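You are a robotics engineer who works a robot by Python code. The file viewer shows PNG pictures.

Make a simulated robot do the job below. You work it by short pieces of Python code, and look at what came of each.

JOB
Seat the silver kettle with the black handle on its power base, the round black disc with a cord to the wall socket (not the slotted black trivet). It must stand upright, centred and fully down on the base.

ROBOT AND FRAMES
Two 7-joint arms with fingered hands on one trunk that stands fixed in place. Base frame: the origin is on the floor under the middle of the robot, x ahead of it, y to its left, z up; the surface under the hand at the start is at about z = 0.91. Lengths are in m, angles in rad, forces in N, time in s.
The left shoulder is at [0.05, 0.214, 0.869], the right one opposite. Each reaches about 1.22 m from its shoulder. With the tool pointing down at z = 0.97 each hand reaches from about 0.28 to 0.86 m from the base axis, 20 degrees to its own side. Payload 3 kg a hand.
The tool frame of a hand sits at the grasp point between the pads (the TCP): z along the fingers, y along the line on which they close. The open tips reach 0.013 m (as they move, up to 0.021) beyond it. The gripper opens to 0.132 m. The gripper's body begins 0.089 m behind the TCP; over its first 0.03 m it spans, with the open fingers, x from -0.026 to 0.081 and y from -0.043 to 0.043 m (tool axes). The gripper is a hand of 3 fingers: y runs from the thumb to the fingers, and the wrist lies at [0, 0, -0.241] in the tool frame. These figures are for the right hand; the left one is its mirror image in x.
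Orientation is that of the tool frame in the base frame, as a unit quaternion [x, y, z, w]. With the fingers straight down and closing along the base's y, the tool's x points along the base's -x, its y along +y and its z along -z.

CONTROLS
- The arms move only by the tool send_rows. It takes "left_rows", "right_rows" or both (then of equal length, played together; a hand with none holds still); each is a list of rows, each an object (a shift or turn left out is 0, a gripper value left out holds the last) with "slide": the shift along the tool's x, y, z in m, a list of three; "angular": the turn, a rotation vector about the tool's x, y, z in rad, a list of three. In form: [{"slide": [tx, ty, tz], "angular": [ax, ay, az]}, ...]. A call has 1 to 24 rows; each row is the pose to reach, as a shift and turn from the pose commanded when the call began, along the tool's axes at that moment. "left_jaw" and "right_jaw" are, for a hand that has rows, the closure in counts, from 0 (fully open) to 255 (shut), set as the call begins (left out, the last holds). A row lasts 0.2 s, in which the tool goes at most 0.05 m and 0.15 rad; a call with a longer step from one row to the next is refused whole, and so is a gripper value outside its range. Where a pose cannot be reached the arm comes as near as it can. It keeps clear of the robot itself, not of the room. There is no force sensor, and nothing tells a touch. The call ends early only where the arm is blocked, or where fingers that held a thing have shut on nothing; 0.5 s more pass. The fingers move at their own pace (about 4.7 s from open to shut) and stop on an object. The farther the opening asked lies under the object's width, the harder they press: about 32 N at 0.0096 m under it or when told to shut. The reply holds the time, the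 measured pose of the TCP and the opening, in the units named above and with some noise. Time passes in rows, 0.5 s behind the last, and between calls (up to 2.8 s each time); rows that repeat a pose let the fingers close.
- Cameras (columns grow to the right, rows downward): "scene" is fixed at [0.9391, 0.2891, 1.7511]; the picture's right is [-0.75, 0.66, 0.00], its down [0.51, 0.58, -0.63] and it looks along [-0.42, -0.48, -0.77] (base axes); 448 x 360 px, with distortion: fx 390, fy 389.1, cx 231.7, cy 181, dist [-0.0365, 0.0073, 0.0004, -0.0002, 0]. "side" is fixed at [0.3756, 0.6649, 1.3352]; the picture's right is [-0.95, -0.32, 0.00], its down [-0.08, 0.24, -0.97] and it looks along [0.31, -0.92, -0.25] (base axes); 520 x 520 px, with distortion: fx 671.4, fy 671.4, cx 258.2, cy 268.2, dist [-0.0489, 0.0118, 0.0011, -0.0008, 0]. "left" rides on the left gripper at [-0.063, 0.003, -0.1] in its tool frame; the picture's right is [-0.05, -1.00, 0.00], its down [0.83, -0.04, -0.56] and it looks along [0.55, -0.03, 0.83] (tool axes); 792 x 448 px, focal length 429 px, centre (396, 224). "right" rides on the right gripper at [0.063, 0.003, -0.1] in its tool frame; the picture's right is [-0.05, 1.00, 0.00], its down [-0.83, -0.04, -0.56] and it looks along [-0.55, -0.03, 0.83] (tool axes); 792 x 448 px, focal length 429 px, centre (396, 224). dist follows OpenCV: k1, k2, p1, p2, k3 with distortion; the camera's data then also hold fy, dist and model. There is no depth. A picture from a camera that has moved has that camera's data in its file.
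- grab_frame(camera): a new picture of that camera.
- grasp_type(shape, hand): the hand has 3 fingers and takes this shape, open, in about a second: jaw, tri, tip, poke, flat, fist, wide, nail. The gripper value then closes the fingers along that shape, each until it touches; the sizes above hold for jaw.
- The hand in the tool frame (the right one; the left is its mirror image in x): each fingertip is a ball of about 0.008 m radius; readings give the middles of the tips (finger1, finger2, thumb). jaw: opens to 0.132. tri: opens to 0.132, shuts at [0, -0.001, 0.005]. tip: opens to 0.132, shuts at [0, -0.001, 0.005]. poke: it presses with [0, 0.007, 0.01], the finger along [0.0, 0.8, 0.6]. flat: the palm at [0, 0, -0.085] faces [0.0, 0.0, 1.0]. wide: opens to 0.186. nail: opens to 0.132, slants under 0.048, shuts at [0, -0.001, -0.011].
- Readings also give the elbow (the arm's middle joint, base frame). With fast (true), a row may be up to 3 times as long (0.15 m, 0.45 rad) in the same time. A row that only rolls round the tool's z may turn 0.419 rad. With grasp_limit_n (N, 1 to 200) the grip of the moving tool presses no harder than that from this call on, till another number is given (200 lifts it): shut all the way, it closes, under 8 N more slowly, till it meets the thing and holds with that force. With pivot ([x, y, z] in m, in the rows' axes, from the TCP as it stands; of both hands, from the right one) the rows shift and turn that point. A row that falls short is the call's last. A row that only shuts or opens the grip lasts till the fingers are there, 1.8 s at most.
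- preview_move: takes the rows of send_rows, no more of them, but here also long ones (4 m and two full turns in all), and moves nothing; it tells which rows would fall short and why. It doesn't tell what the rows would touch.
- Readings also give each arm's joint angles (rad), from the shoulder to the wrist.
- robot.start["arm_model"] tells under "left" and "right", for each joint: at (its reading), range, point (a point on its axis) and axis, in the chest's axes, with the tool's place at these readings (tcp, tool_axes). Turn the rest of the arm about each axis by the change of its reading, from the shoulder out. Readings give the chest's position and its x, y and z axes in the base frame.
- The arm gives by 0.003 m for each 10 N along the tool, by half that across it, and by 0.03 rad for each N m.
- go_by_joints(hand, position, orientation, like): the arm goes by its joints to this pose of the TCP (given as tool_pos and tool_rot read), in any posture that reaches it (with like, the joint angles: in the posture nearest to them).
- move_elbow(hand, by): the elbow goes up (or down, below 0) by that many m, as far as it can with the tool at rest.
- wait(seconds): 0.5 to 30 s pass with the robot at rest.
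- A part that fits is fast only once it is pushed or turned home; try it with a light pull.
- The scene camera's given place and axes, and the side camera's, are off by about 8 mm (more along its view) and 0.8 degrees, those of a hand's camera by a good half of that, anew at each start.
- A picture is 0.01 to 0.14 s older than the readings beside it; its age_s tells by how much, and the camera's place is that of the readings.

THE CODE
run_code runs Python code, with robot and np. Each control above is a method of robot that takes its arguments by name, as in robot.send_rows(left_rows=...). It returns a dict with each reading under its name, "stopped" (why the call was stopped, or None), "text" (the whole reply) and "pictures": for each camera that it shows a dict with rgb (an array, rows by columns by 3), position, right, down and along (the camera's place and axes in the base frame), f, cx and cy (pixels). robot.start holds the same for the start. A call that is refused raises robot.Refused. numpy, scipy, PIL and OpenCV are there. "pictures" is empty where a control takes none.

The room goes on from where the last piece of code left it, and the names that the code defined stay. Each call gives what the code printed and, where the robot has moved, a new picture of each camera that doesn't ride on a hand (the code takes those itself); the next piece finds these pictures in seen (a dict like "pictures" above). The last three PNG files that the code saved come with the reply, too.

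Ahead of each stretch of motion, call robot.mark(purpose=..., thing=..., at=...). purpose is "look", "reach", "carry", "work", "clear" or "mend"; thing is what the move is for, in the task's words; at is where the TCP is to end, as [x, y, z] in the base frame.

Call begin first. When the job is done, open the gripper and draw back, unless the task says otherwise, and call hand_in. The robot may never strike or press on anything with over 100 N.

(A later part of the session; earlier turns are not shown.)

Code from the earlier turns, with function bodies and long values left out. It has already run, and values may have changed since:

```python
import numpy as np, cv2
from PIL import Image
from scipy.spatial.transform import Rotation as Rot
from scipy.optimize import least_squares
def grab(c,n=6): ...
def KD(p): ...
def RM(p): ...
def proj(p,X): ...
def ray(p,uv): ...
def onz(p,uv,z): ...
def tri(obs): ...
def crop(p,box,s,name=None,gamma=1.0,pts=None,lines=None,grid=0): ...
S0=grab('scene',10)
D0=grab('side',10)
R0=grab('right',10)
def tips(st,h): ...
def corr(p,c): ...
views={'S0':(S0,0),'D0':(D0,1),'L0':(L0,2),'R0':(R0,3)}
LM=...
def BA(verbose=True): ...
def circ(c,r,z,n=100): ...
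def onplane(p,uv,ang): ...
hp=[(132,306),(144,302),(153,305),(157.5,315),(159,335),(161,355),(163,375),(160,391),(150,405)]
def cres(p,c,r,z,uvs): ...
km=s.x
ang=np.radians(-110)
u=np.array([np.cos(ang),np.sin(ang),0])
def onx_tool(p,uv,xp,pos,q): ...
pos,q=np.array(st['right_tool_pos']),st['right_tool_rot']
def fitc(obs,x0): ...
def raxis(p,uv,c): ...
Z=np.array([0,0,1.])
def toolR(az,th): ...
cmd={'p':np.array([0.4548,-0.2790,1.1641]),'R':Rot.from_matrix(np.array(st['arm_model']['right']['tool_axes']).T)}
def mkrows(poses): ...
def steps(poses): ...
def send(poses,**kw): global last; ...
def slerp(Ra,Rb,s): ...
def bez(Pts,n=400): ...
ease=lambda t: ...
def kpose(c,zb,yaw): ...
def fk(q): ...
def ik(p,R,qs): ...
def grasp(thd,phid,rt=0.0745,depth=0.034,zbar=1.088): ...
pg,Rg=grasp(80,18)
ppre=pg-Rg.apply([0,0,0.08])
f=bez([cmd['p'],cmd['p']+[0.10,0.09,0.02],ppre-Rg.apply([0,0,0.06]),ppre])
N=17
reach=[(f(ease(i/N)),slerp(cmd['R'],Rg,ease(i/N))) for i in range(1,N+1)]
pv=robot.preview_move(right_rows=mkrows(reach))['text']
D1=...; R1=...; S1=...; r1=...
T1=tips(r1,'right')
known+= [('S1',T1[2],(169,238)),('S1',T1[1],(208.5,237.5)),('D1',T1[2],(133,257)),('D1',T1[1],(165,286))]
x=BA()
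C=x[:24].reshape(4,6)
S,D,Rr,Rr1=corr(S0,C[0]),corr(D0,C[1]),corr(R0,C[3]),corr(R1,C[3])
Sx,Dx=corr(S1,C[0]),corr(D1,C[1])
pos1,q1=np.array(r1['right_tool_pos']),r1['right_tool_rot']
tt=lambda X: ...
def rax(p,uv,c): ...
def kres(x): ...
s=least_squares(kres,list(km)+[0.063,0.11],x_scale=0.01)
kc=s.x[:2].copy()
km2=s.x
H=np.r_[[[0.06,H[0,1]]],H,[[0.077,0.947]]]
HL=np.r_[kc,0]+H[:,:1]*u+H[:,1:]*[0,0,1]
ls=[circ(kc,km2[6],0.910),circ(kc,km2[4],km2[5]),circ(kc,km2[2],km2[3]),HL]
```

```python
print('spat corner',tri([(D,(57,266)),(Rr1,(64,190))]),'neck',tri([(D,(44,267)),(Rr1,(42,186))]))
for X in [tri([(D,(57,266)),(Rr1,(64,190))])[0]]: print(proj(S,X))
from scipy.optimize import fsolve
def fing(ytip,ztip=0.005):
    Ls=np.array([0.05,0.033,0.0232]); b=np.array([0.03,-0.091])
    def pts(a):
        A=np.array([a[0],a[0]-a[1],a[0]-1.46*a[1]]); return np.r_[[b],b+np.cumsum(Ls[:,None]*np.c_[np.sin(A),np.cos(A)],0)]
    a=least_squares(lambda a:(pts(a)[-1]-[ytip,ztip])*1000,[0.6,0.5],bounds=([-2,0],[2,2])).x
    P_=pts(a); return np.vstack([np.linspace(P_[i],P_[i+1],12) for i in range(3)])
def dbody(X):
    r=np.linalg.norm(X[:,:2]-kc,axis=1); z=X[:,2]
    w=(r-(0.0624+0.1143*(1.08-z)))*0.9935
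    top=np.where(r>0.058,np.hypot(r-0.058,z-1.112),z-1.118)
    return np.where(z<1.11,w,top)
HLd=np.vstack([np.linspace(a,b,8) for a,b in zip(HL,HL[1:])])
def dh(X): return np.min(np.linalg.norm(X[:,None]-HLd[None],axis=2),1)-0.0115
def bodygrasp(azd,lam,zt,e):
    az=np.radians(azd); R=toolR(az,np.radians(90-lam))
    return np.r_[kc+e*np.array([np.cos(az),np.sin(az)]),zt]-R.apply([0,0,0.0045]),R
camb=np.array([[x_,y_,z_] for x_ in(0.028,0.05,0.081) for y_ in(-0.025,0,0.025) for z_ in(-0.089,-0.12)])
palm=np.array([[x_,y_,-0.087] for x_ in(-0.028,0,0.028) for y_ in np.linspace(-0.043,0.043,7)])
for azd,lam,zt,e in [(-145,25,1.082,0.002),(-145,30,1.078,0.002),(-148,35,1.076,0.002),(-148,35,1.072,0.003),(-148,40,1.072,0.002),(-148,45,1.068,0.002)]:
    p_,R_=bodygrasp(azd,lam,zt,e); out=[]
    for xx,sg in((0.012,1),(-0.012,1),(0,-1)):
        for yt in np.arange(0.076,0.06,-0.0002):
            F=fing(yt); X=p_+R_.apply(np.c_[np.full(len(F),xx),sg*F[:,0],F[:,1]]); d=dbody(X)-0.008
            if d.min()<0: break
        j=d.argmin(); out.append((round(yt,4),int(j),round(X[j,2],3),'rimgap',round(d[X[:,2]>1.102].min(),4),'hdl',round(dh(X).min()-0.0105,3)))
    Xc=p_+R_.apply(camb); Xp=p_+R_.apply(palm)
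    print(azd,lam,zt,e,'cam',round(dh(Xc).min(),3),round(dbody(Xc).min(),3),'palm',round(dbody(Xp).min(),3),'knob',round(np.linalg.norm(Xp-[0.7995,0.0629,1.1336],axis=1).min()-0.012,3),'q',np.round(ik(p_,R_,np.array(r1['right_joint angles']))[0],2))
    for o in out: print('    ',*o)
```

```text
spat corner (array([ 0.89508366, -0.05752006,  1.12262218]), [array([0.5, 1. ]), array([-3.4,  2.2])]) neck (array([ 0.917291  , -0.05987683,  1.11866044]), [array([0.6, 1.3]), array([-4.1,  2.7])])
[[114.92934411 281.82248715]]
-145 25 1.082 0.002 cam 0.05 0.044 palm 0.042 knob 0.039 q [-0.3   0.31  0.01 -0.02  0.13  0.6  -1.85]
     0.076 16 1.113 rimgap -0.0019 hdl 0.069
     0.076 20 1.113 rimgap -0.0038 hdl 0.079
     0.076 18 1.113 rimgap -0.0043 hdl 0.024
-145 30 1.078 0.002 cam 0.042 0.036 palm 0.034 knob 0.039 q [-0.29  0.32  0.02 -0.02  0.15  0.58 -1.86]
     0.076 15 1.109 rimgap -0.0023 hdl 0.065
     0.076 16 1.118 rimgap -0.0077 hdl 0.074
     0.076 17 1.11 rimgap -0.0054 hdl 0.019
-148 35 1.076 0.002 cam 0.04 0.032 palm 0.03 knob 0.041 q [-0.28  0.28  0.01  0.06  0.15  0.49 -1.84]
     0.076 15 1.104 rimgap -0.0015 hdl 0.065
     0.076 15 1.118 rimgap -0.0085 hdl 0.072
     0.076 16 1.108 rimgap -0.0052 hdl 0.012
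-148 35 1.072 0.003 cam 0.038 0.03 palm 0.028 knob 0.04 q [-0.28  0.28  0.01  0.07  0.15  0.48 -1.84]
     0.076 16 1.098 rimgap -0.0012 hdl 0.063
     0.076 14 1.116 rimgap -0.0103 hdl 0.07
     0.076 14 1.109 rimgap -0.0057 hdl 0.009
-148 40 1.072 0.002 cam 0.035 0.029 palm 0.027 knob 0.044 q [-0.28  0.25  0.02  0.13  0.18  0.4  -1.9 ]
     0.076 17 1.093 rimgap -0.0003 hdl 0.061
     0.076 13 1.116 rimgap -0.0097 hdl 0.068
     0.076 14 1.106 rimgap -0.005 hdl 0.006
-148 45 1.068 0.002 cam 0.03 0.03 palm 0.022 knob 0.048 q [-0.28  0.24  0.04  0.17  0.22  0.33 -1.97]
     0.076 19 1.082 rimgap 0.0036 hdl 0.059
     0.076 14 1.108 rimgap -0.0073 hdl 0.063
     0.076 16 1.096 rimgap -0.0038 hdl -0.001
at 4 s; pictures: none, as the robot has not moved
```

```python
pg,Rg=bodygrasp(-148,27,1.086,0.002)
ppre=pg-Rg.apply([0,0,0.042])
f=bez([cmd['p'],cmd['p']+[0.005,0.03,0.012],ppre-Rg.apply([0,0,0.025]),ppre])
N=9
reach=[(f(ease(i/N)),slerp(cmd['R'],Rg,ease(i/N))) for i in range(1,N+1)]
print(pg,ppre,steps(reach))
for (p_,R_),yt in zip(reach,np.linspace(0.10,0.078,N)):
    o=[]
    for xx,sg in((0.012,1),(-0.012,1),(0,-1)):
        F=fing(yt,0.0); X=p_+R_.apply(np.c_[np.full(len(F),xx),sg*F[:,0],F[:,1]]); o+=[dbody(X).min()-0.009,dh(X).min()-0.009]
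    print(np.round(p_,3),np.round(o,3))
bc=x[25:27].copy()
def kpose(c,zb,yaw):
    Ry=Rot.from_rotvec(Z*yaw); return (np.r_[c,zb]+Ry.apply(pg-np.r_[kc,0.910]),Ry*Rg)
test=[(pg,Rg),kpose(kc,0.93,0),kpose(kc+[-0.01,0],0.96,0),kpose(kc+[-0.03,-0.01],1.0,-0.05),kpose(kc+[-0.05,-0.04],1.03,-0.1),kpose([0.71,-0.1],1.05,-0.3),kpose([0.67,-0.3],1.055,-0.7),kpose(bc,1.02,-0.95),kpose(bc,0.922,-0.95)]
pv=robot.preview_move(right_rows=mkrows(reach+test))['text']; print(pv)
if pv.startswith('every row'):
    robot.mark(purpose='reach',thing='silver kettle with the black handle',at=pg.round(4).tolist())
    r=robot.grasp_type(shape='wide',hand='right'); print(r['right_opening'],r['right_fingertips'],r['right_tool_pos'])
    r2=send(reach,right_jaw=58)
    S2=grab('scene',8);D2=grab('side',8);R2=grab('right',8)
    Rr2=corr(R2,C[3])
    crop(Rr2,(0,0,792,448),2,'a.png',0.6,grid=20,lines=[proj(Rr2,l) for l in ls],pts=proj(Rr2,tips(r2,'right')))
    crop(D2,(0,110,260,370),5,'b.png',0.6,grid=10)
    crop(S2,(120,180,300,360),6,'c.png',0.6,grid=10)
```

```text
[0.79216192 0.04874016 1.09000953] [0.77599168 0.03863587 1.1274318 ] (np.float64(0.015561272131605842), 0.12390411365075513)
[ 0.747 -0.039  1.137] [0.087 0.088 0.072 0.089 0.083 0.088]
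[ 0.749 -0.031  1.14 ] [0.078 0.088 0.063 0.09  0.08  0.086]
[ 0.752 -0.019  1.143] [0.065 0.09  0.052 0.09  0.075 0.083]
[ 0.756 -0.005  1.144] [0.053 0.091 0.043 0.092 0.068 0.078]
[0.761 0.01  1.144] [0.042 0.093 0.036 0.098 0.058 0.071]
[0.766 0.023 1.142] [0.035 0.097 0.033 0.103 0.045 0.062]
[0.771 0.033 1.136] [0.029 0.101 0.029 0.109 0.033 0.052]
[0.775 0.038 1.13 ] [0.024 0.102 0.024 0.109 0.023 0.043]
[0.776 0.039 1.127] [0.02  0.099 0.021 0.107 0.019 0.039]
every row is in reach
right fingertips at the last pose, as now bent (base frame): [[0.664, -0.475, 1.092], [0.684, -0.483, 1.103], [0.646, -0.546, 1.098]]
0.1517 [[0.0118, 0.1009, -0.0107], [-0.0123, 0.1013, -0.0118], [-0.0002, -0.0964, -0.0098]] [0.7459, -0.0427, 1.1369]
stopped None t 7.1 pos [0.7764, 0.04, 1.1252] cmd [0.776  0.0386 1.1274] roterr(deg, base) [-0.23 -0.13 -0.08] open 0.1414 tips [[0.0117, 0.0798, 0.0016], [-0.0119, 0.08, 0.0023], [-0.0001, -0.081, 0.0014]] q [-0.29, 0.23, 0.003, 0.175, 0.119, 0.431, -1.854] elbow [0.4241, -0.1059, 1.385]
at 7 s; pictures: scene, side, a.png, b.png, c.png
```

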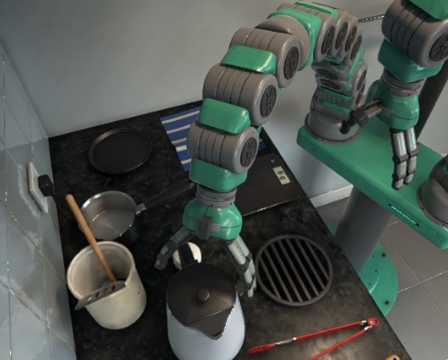

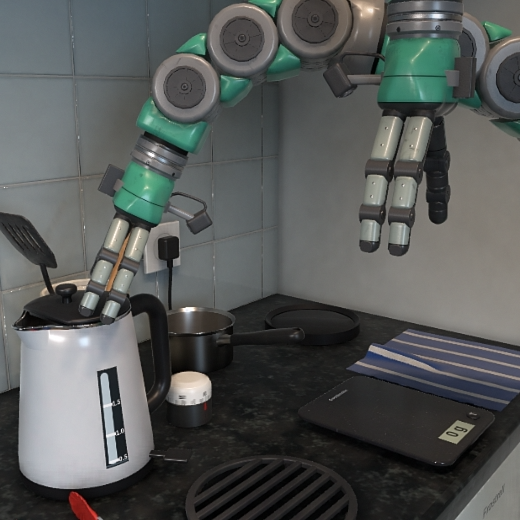

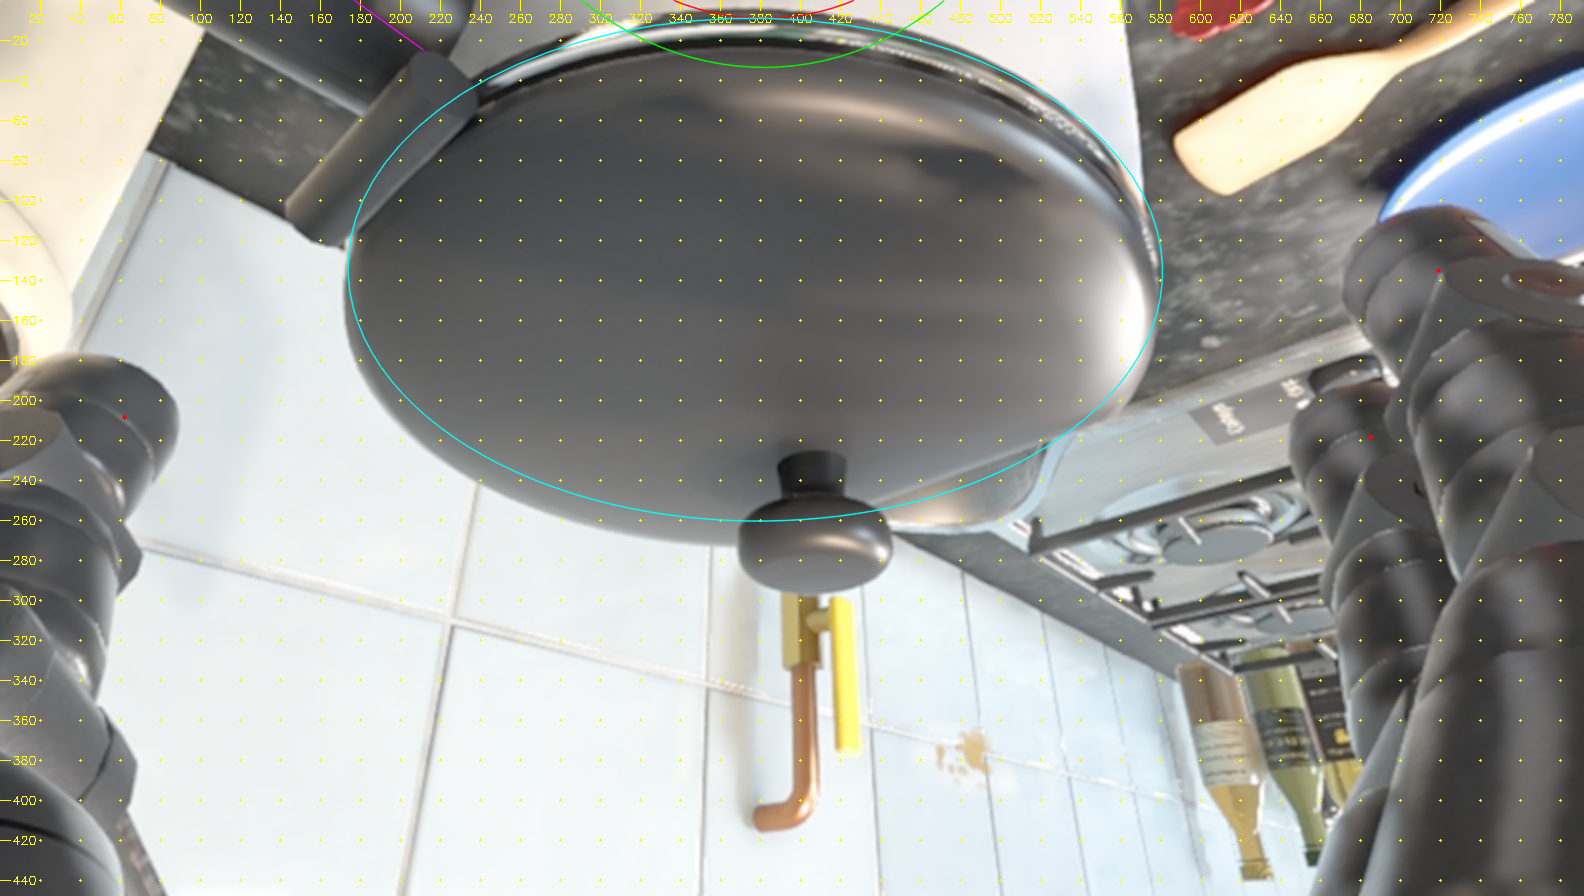

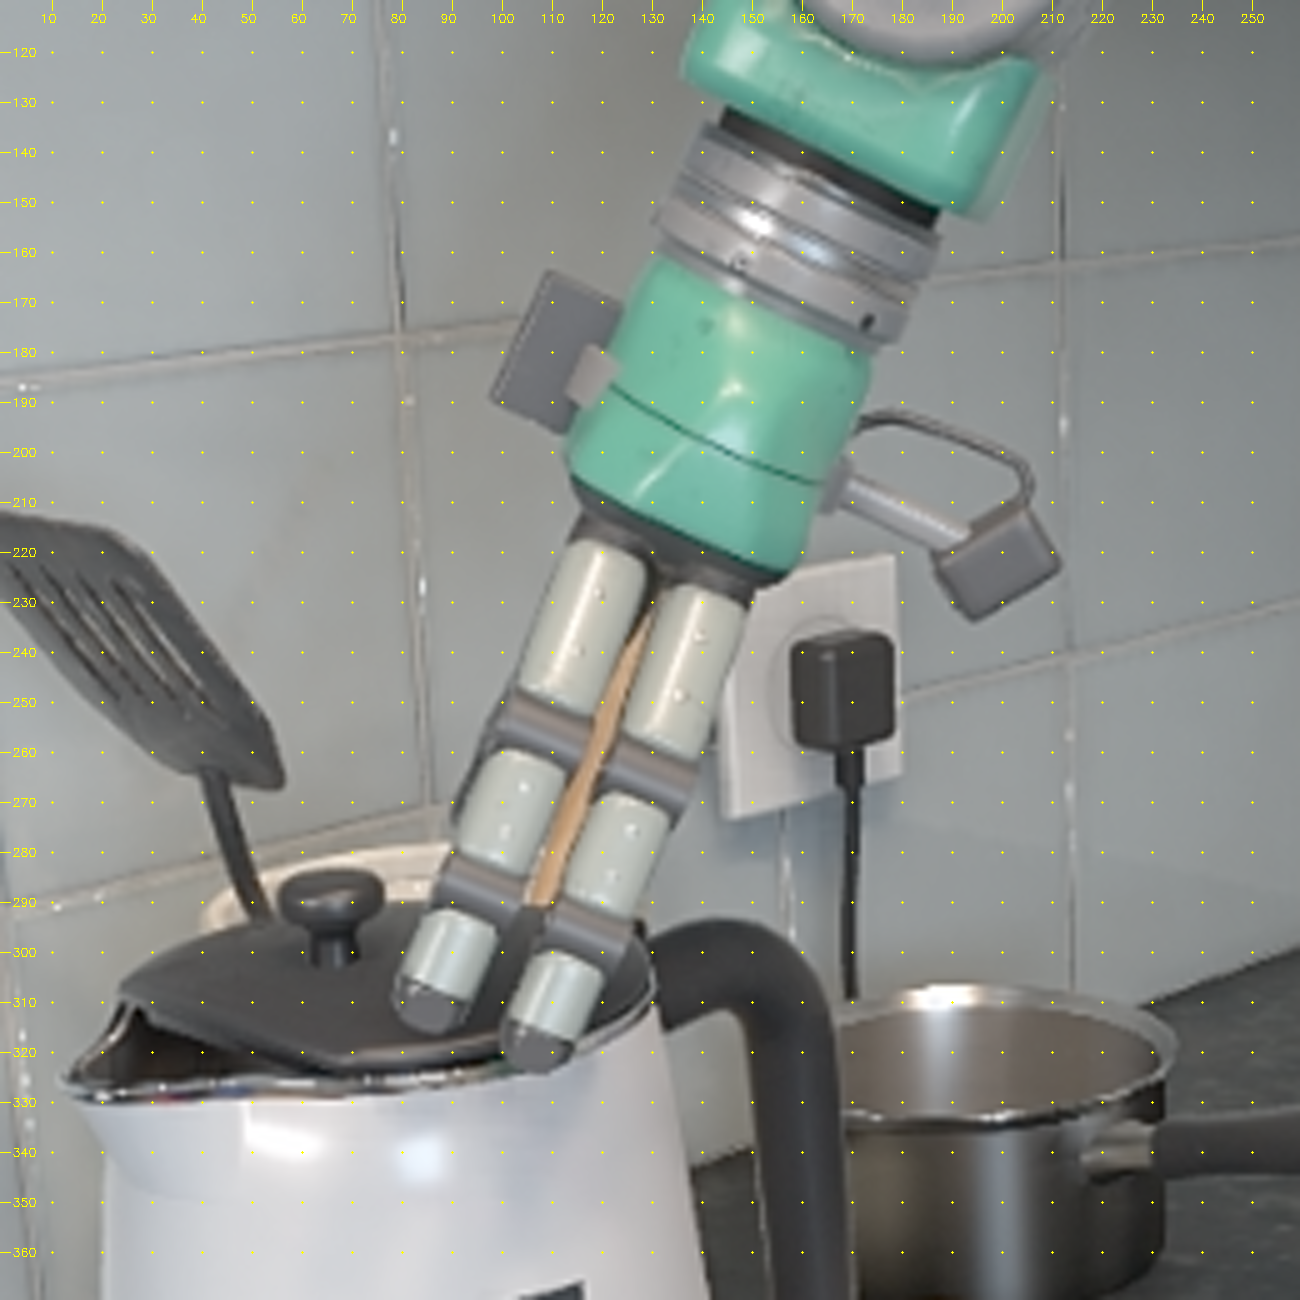

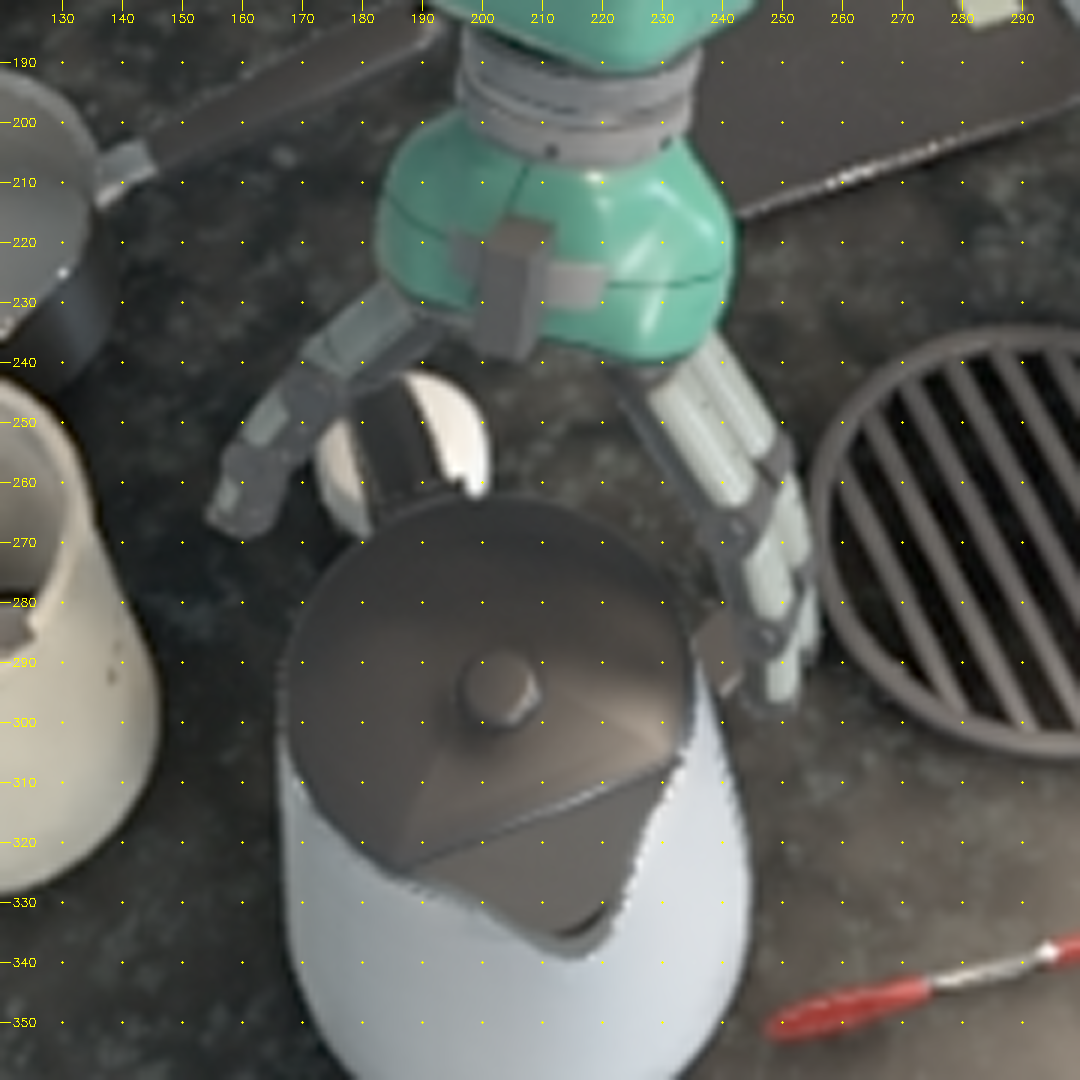

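```python
pos2,q2=np.array(r2['right_tool_pos']),r2['right_tool_rot']
print('cam in tool',Rot.from_quat(q2).inv().apply(R2['position']-pos2), Rot.from_quat(q1).inv().apply(R1['position']-pos1),Rot.from_quat(q).inv().apply(R0['position']-pos))
print('k2 wrist',np.round(onx_tool(Rr2,[(774,143)],0.0215,pos2,q2),4),np.round(onx_tool(corr(S2,C[0]),[(247,285.5),(242.5,268)],-0.0215,pos2,q2),4))
print(fing(0.074)[[11,23,35]].round(4),fing(0.0695)[[11,23,35]].round(4),fing(0.035)[[11,23,35]].round(4))
def dbody(X):
    r=np.linalg.norm(X[:,:2]-kc,axis=1); z=X[:,2]
    w=(r-(0.0624+0.1143*(1.08-z)))*0.9935
    top=np.where(r>0.057,np.minimum(np.hypot(r-0.057,z-1.111),np.hypot(r-0.0594,z-1.106)),z-1.115)
    return np.where(z<1.107,w,top)
for azd,lam,zt,e in [(-148,27,1.083,0.002),(-148,27,1.086,0.002),(-148,27,1.089,0.002),(-148,27,1.086,0.0),(-148,22,1.086,0.002)]:
    p_,R_=bodygrasp(azd,lam,zt,e); print(azd,lam,zt,e)
    for xx,sg in((0.012,1),(-0.012,1),(0,-1)):
        mg=1
        for yt in np.arange(0.08,0.06,-0.0002):
            F=fing(yt,np.interp(yt,[0.074,0.08],[0.005,0.002])); X=p_+R_.apply(np.c_[np.full(len(F),xx),sg*F[:,0],F[:,1]]); d=dbody(X)-0.008
            mg=min(mg,d[X[:,2]>1.104].min())
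            if d.min()<0: break
        j=d.argmin(); print('   ',round(yt,4),int(j),round(X[j,2],3),'min rim gap',round(mg,4),'hdl',round(dh(X).min()-0.0105,3))
```

```text
cam in tool [ 0.0627572   0.00119795 -0.10164919] [ 0.06314684  0.00304532 -0.10025898] [ 0.06299516  0.00274227 -0.09981813]
k2 wrist [[ 0.0215  0.0691 -0.0247]] [[-0.0215  0.0748 -0.0276]
 [-0.0215  0.0628 -0.0583]]
[[ 0.0556 -0.0481]
 [ 0.0674 -0.0173]
 [ 0.074   0.005 ]] [[ 0.0585 -0.0499]
 [ 0.0671 -0.0181]
 [ 0.0695  0.005 ]] [[ 0.054  -0.0471]
 [ 0.047  -0.0149]
 [ 0.035   0.005 ]]
-148 27 1.083 0.002
    0.0696 35 1.077 min rim gap 0.0015 hdl 0.075
    0.0696 25 1.107 min rim gap -0.0 hdl 0.084
    0.0744 21 1.108 min rim gap -0.0001 hdl 0.023
-148 27 1.086 0.002
    0.0692 35 1.08 min rim gap 0.0021 hdl 0.077
    0.0688 29 1.102 min rim gap -0.0001 hdl 0.086
    0.0696 35 1.086 min rim gap 0.0005 hdl 0.026
-148 27 1.089 0.002
    0.0688 35 1.083 min rim gap 0.0027 hdl 0.079
    0.0682 32 1.1 min rim gap -0.0001 hdl 0.088
    0.0694 35 1.089 min rim gap 0.0007 hdl 0.027
-148 27 1.086 0.0
    0.0696 35 1.08 min rim gap 0.0014 hdl 0.077
    0.0686 28 1.104 min rim gap -0.0001 hdl 0.086
    0.0698 33 1.089 min rim gap 0.0001 hdl 0.027
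-148 22 1.086 0.002
    0.069 35 1.081 min rim gap 0.0019 hdl 0.079
    0.0688 29 1.102 min rim gap -0.0 hdl 0.088
    0.0696 35 1.086 min rim gap 0.0004 hdl 0.028
at 7 s; pictures: none, as the robot has not moved
```

```python
pg,Rg=bodygrasp(-148,27,1.0872,0.003)
robot.mark(purpose='reach',thing='silver kettle with the black handle',at=pg.round(4).tolist())
p0=cmd['p'].copy(); N=4
r3=send([(p0+(pg-p0)*ease(i/N),Rg) for i in range(1,N+1)])
R3=grab('right',3)
r4=send([(pg,Rg)],right_jaw=130)
print(r4['text'])
S4=grab('scene',8);D4=grab('side',8);R4=grab('right',8)
Rr4=corr(R4,C[3])
Image.fromarray(np.vstack([crop(R3,(0,0,792,448),1.5,None,0.6),crop(Rr4,(0,0,792,448),1.5,None,0.6,lines=[proj(Rr4,ls[2])])])).save('a.png')
crop(D4,(0,160,260,520),4,'b.png',0.6,lines=[proj(D,l) for l in ls])
crop(S4,(120,180,300,360),6,'c.png',0.6,lines=[proj(S,l) for l in ls[2:]]);
```

```text
stopped None t 8.2 pos [0.7913, 0.0498, 1.0906] cmd [0.7913 0.0482 1.0912] roterr(deg, base) [-0.2  -0.26 -0.05] open 0.1415 tips [[0.0117, 0.0798, 0.0016], [-0.0119, 0.08, 0.0023], [-0.0001, -0.081, 0.0014]] q [-0.293, 0.248, 0.002, 0.182, 0.122, 0.407, -1.857] elbow [0.4412, -0.0925, 1.3611]
stopped None t 9.7 pos [0.79, 0.0492, 1.0929] cmd [0.7913 0.0482 1.0912] roterr(deg, base) [-0.37 -0.05 -0.09] open 0.1128 tips [[0.0118, 0.0632, 0.005], [-0.0114, 0.0642, 0.0054], [-0.0014, -0.0645, 0.0049]] q [-0.293, 0.248, 0.0, 0.18, 0.122, 0.408, -1.852] elbow [0.4412, -0.0925, 1.3611]
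clock: 9.7
left_tool_pos: [0.4264, 0.0936, 1.2327]
left_tool_rot: [0.099, 0.995, -0.001, 0.0]
left_opening: 0.1318
left_shape: jaw
left_fingertips: [[-0.0124, 0.0731, 0.0051], [0.0124, 0.0743, 0.0051], [-0.0005, -0.0755, 0.0036]]
left_joint angles: [-0.335, 0.014, 0.014, 0.297, -0.028, 0.637, 1.696]
left_elbow: [0.1898, 0.1733, 1.5103]
right_tool_pos: [0.79, 0.0492, 1.0929]
right_tool_rot: [-0.268, 0.935, 0.061, 0.224]
right_opening: 0.1128
right_shape: wide
right_fingertips: [[0.0118, 0.0632, 0.005], [-0.0114, 0.0642, 0.0054], [-0.0014, -0.0645, 0.0049]]
right_joint angles: [-0.293, 0.248, 0.0, 0.18, 0.122, 0.408, -1.852]
right_elbow: [0.4412, -0.0925, 1.3611]
right joints allow a turn about the tool's z of: [4.712, -1.047]
chest position: [0.0004, -0.0003, 0.9538]
chest axes: [[1.0, 0.0, 0.0001], [0.0, 1.0, 0.0], [-0.0001, 0.0, 1.0]]
at 10 s; pictures: scene, side, a.png, b.png, c.png
```

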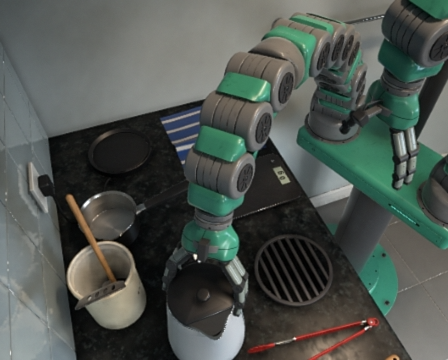

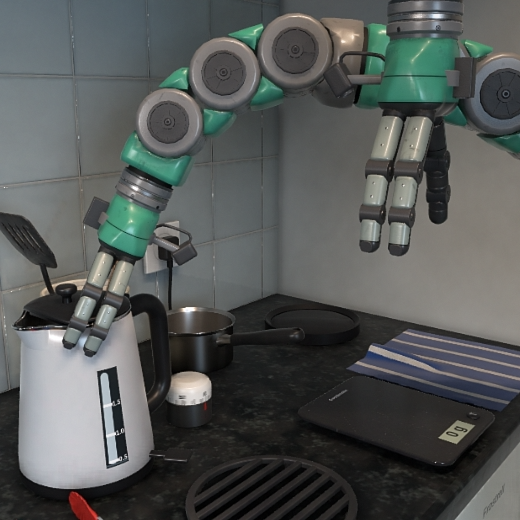

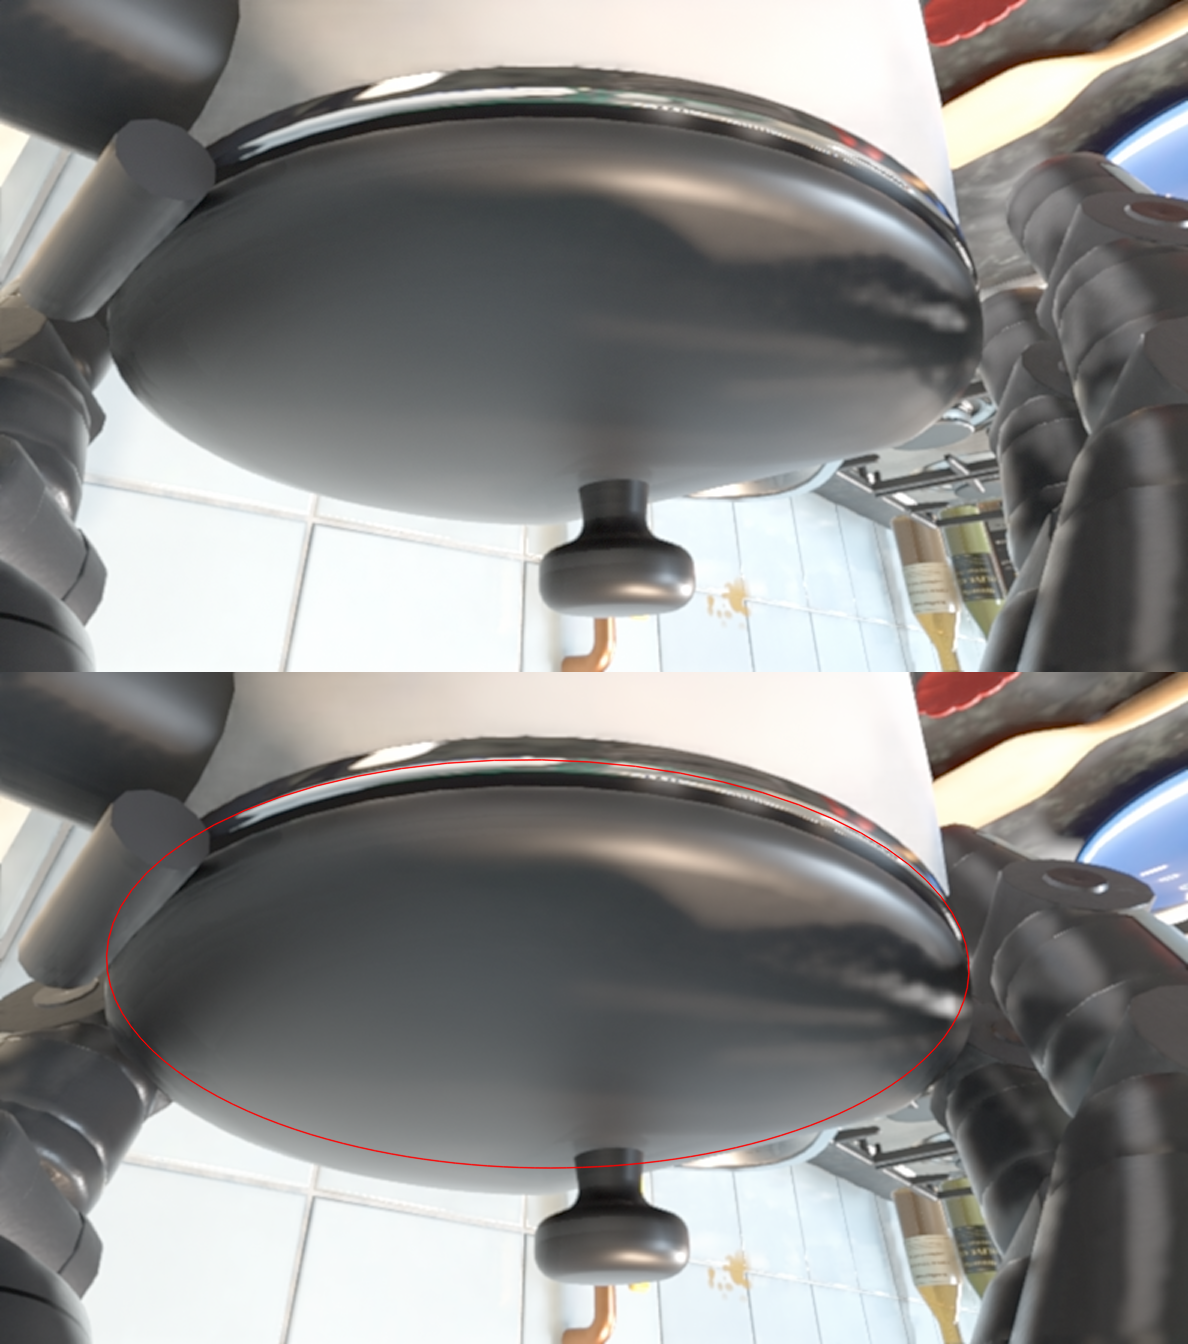

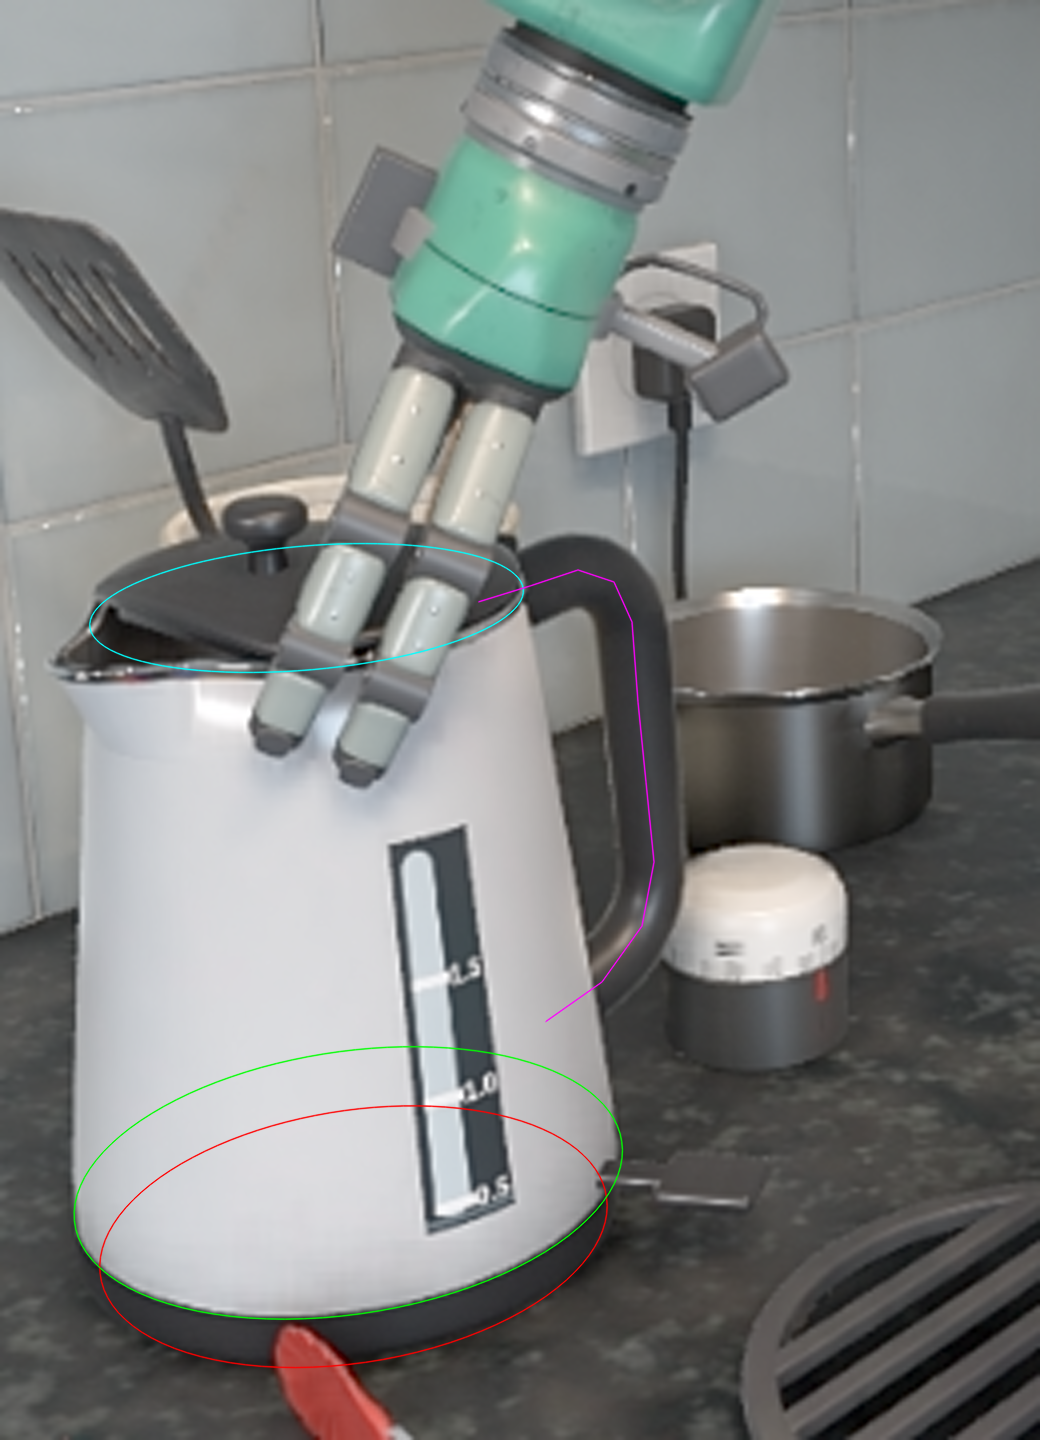

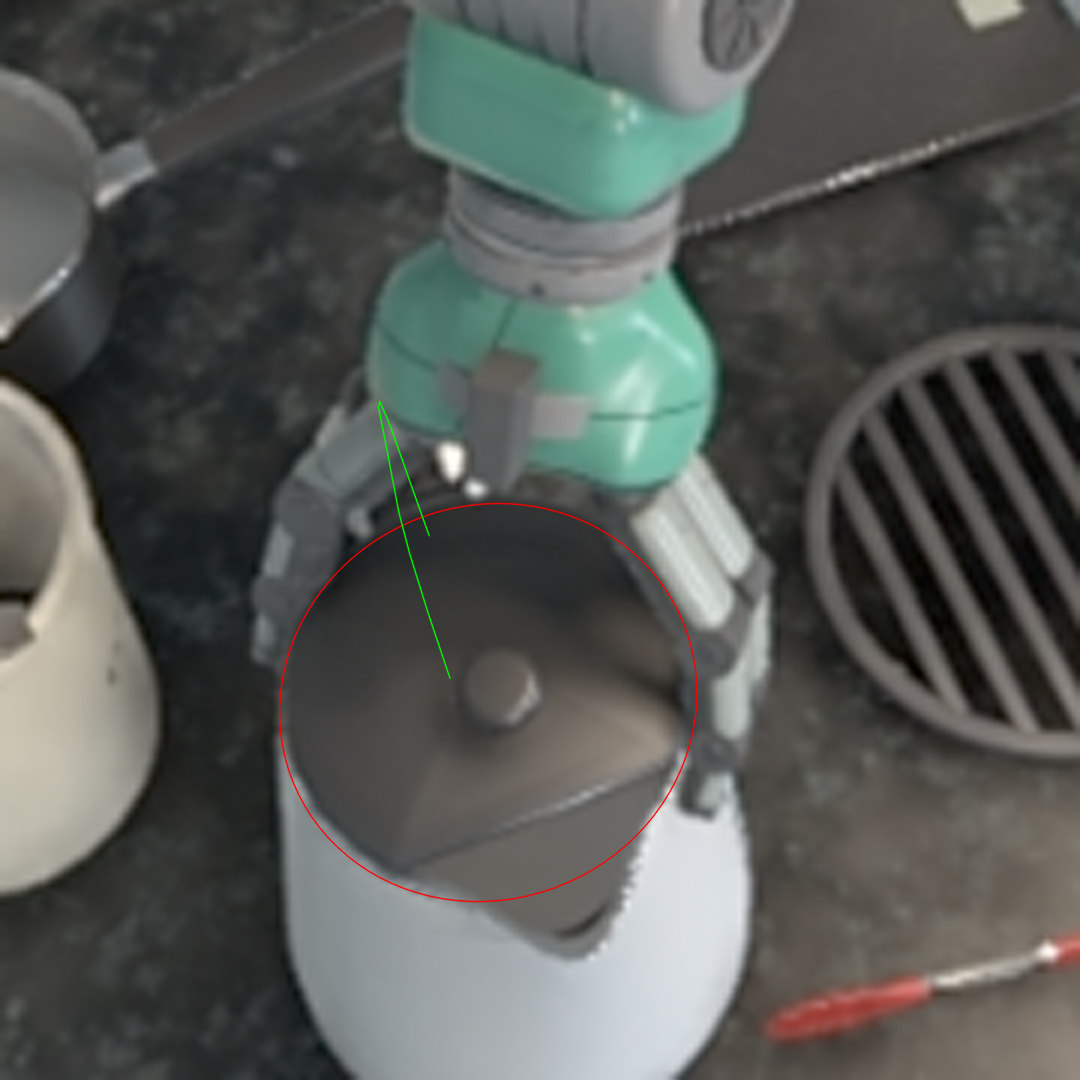

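```python
fl=fitc([(Rr,[(143.2,280),(150.7,302.5),(170.5,325.3),(200.3,342.3),(235,347.6),(269.7,342.8),(289.5,329.5)]),(D,[(310,310.3),(285,313.2),(272.7,319.3),(339.7,313.7),(351.3,321)])],[0.662,-0.515,0.08,0.925]); print('floor',fl,'rim',x[25:29])
YAW=-0.95
pend,Rend=kpose(bc,0.923,YAW)
robot.mark(purpose='carry',thing='silver kettle with the black handle',at=pend.round(4).tolist())
r5=send([(pg+Z*h,Rg) for h in (0.004,0.012,0.022,0.03)])
S5=grab('scene',6);D5=grab('side',6);R5=grab('right',6)
def track(a,b,c,h=22,m=30):
    ga=cv2.cvtColor(a['rgb'].astype(np.float32),cv2.COLOR_RGB2GRAY); gb=cv2.cvtColor(b['rgb'].astype(np.float32),cv2.COLOR_RGB2GRAY)
    hx,hy=(h,h) if np.isscalar(h) else h
    gb=cv2.copyMakeBorder(gb,m,m,m,m,cv2.BORDER_REPLICATE)
    t=ga[c[1]-hy:c[1]+hy+1,c[0]-hx:c[0]+hx+1]; w=gb[c[1]-hy:c[1]+hy+2*m+1,c[0]-hx:c[0]+hx+2*m+1]
    r=cv2.matchTemplate(w,t,cv2.TM_CCOEFF_NORMED); j,i=np.unravel_index(r.argmax(),r.shape)
    sp=lambda a_,b_,c_:0.5*(a_-c_)/(a_-2*b_+c_)
    try: return np.round([i-m+sp(*r[j,i-1:i+2]),j-m+sp(*r[j-1:j+2,i]),r.max()],2)
    except Exception: return np.array([i-m,j-m,r.max()])
print('hinge',track(R4,R5,(115,100),30),'knob',track(R4,R5,(406,322),(35,14)))
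print('side knob',track(D4,D5,(66,298),(9,6)),'gauge',track(D4,D5,(116,452),14),'gauge top',track(D4,D5,(107,378),14))
Image.fromarray(np.vstack([crop(R4,(0,0,792,448),1.5,None,0.6),crop(R5,(0,0,792,448),1.5,None,0.6)])).save('a.png')
crop(D5,(0,160,260,520),4,'b.png',0.6,lines=[proj(D,l+np.array(r5['right_tool_pos'])-r4['right_tool_pos']) for l in ls]);
```

```text
floor (array([ 0.6649, -0.5139,  0.0799,  0.9215]), np.float64(1.6)) rim [ 0.66256262 -0.51233729  0.93284337  0.08985284]
stopped None t 11.0 pos [0.7906, 0.0486, 1.12] cmd [0.7913 0.0482 1.1212] roterr(deg, base) [0.29 0.37 0.21] open 0.1121 tips [[0.0118, 0.0632, 0.005], [-0.0114, 0.0642, 0.0054], [-0.0014, -0.0645, 0.0049]] q [-0.293, 0.253, 0.003, 0.148, 0.126, 0.447, -1.845] elbow [0.4461, -0.0977, 1.3724]
hinge [ 2.94 -7.93  0.98] knob [-0.09  2.22  0.99]
side knob [ -1.14 -26.11   0.91] gauge [ -2.68 -23.05   0.95] gauge top [ -1.87 -25.07   0.99]
at 11 s; pictures: scene, side, a.png, b.png
```

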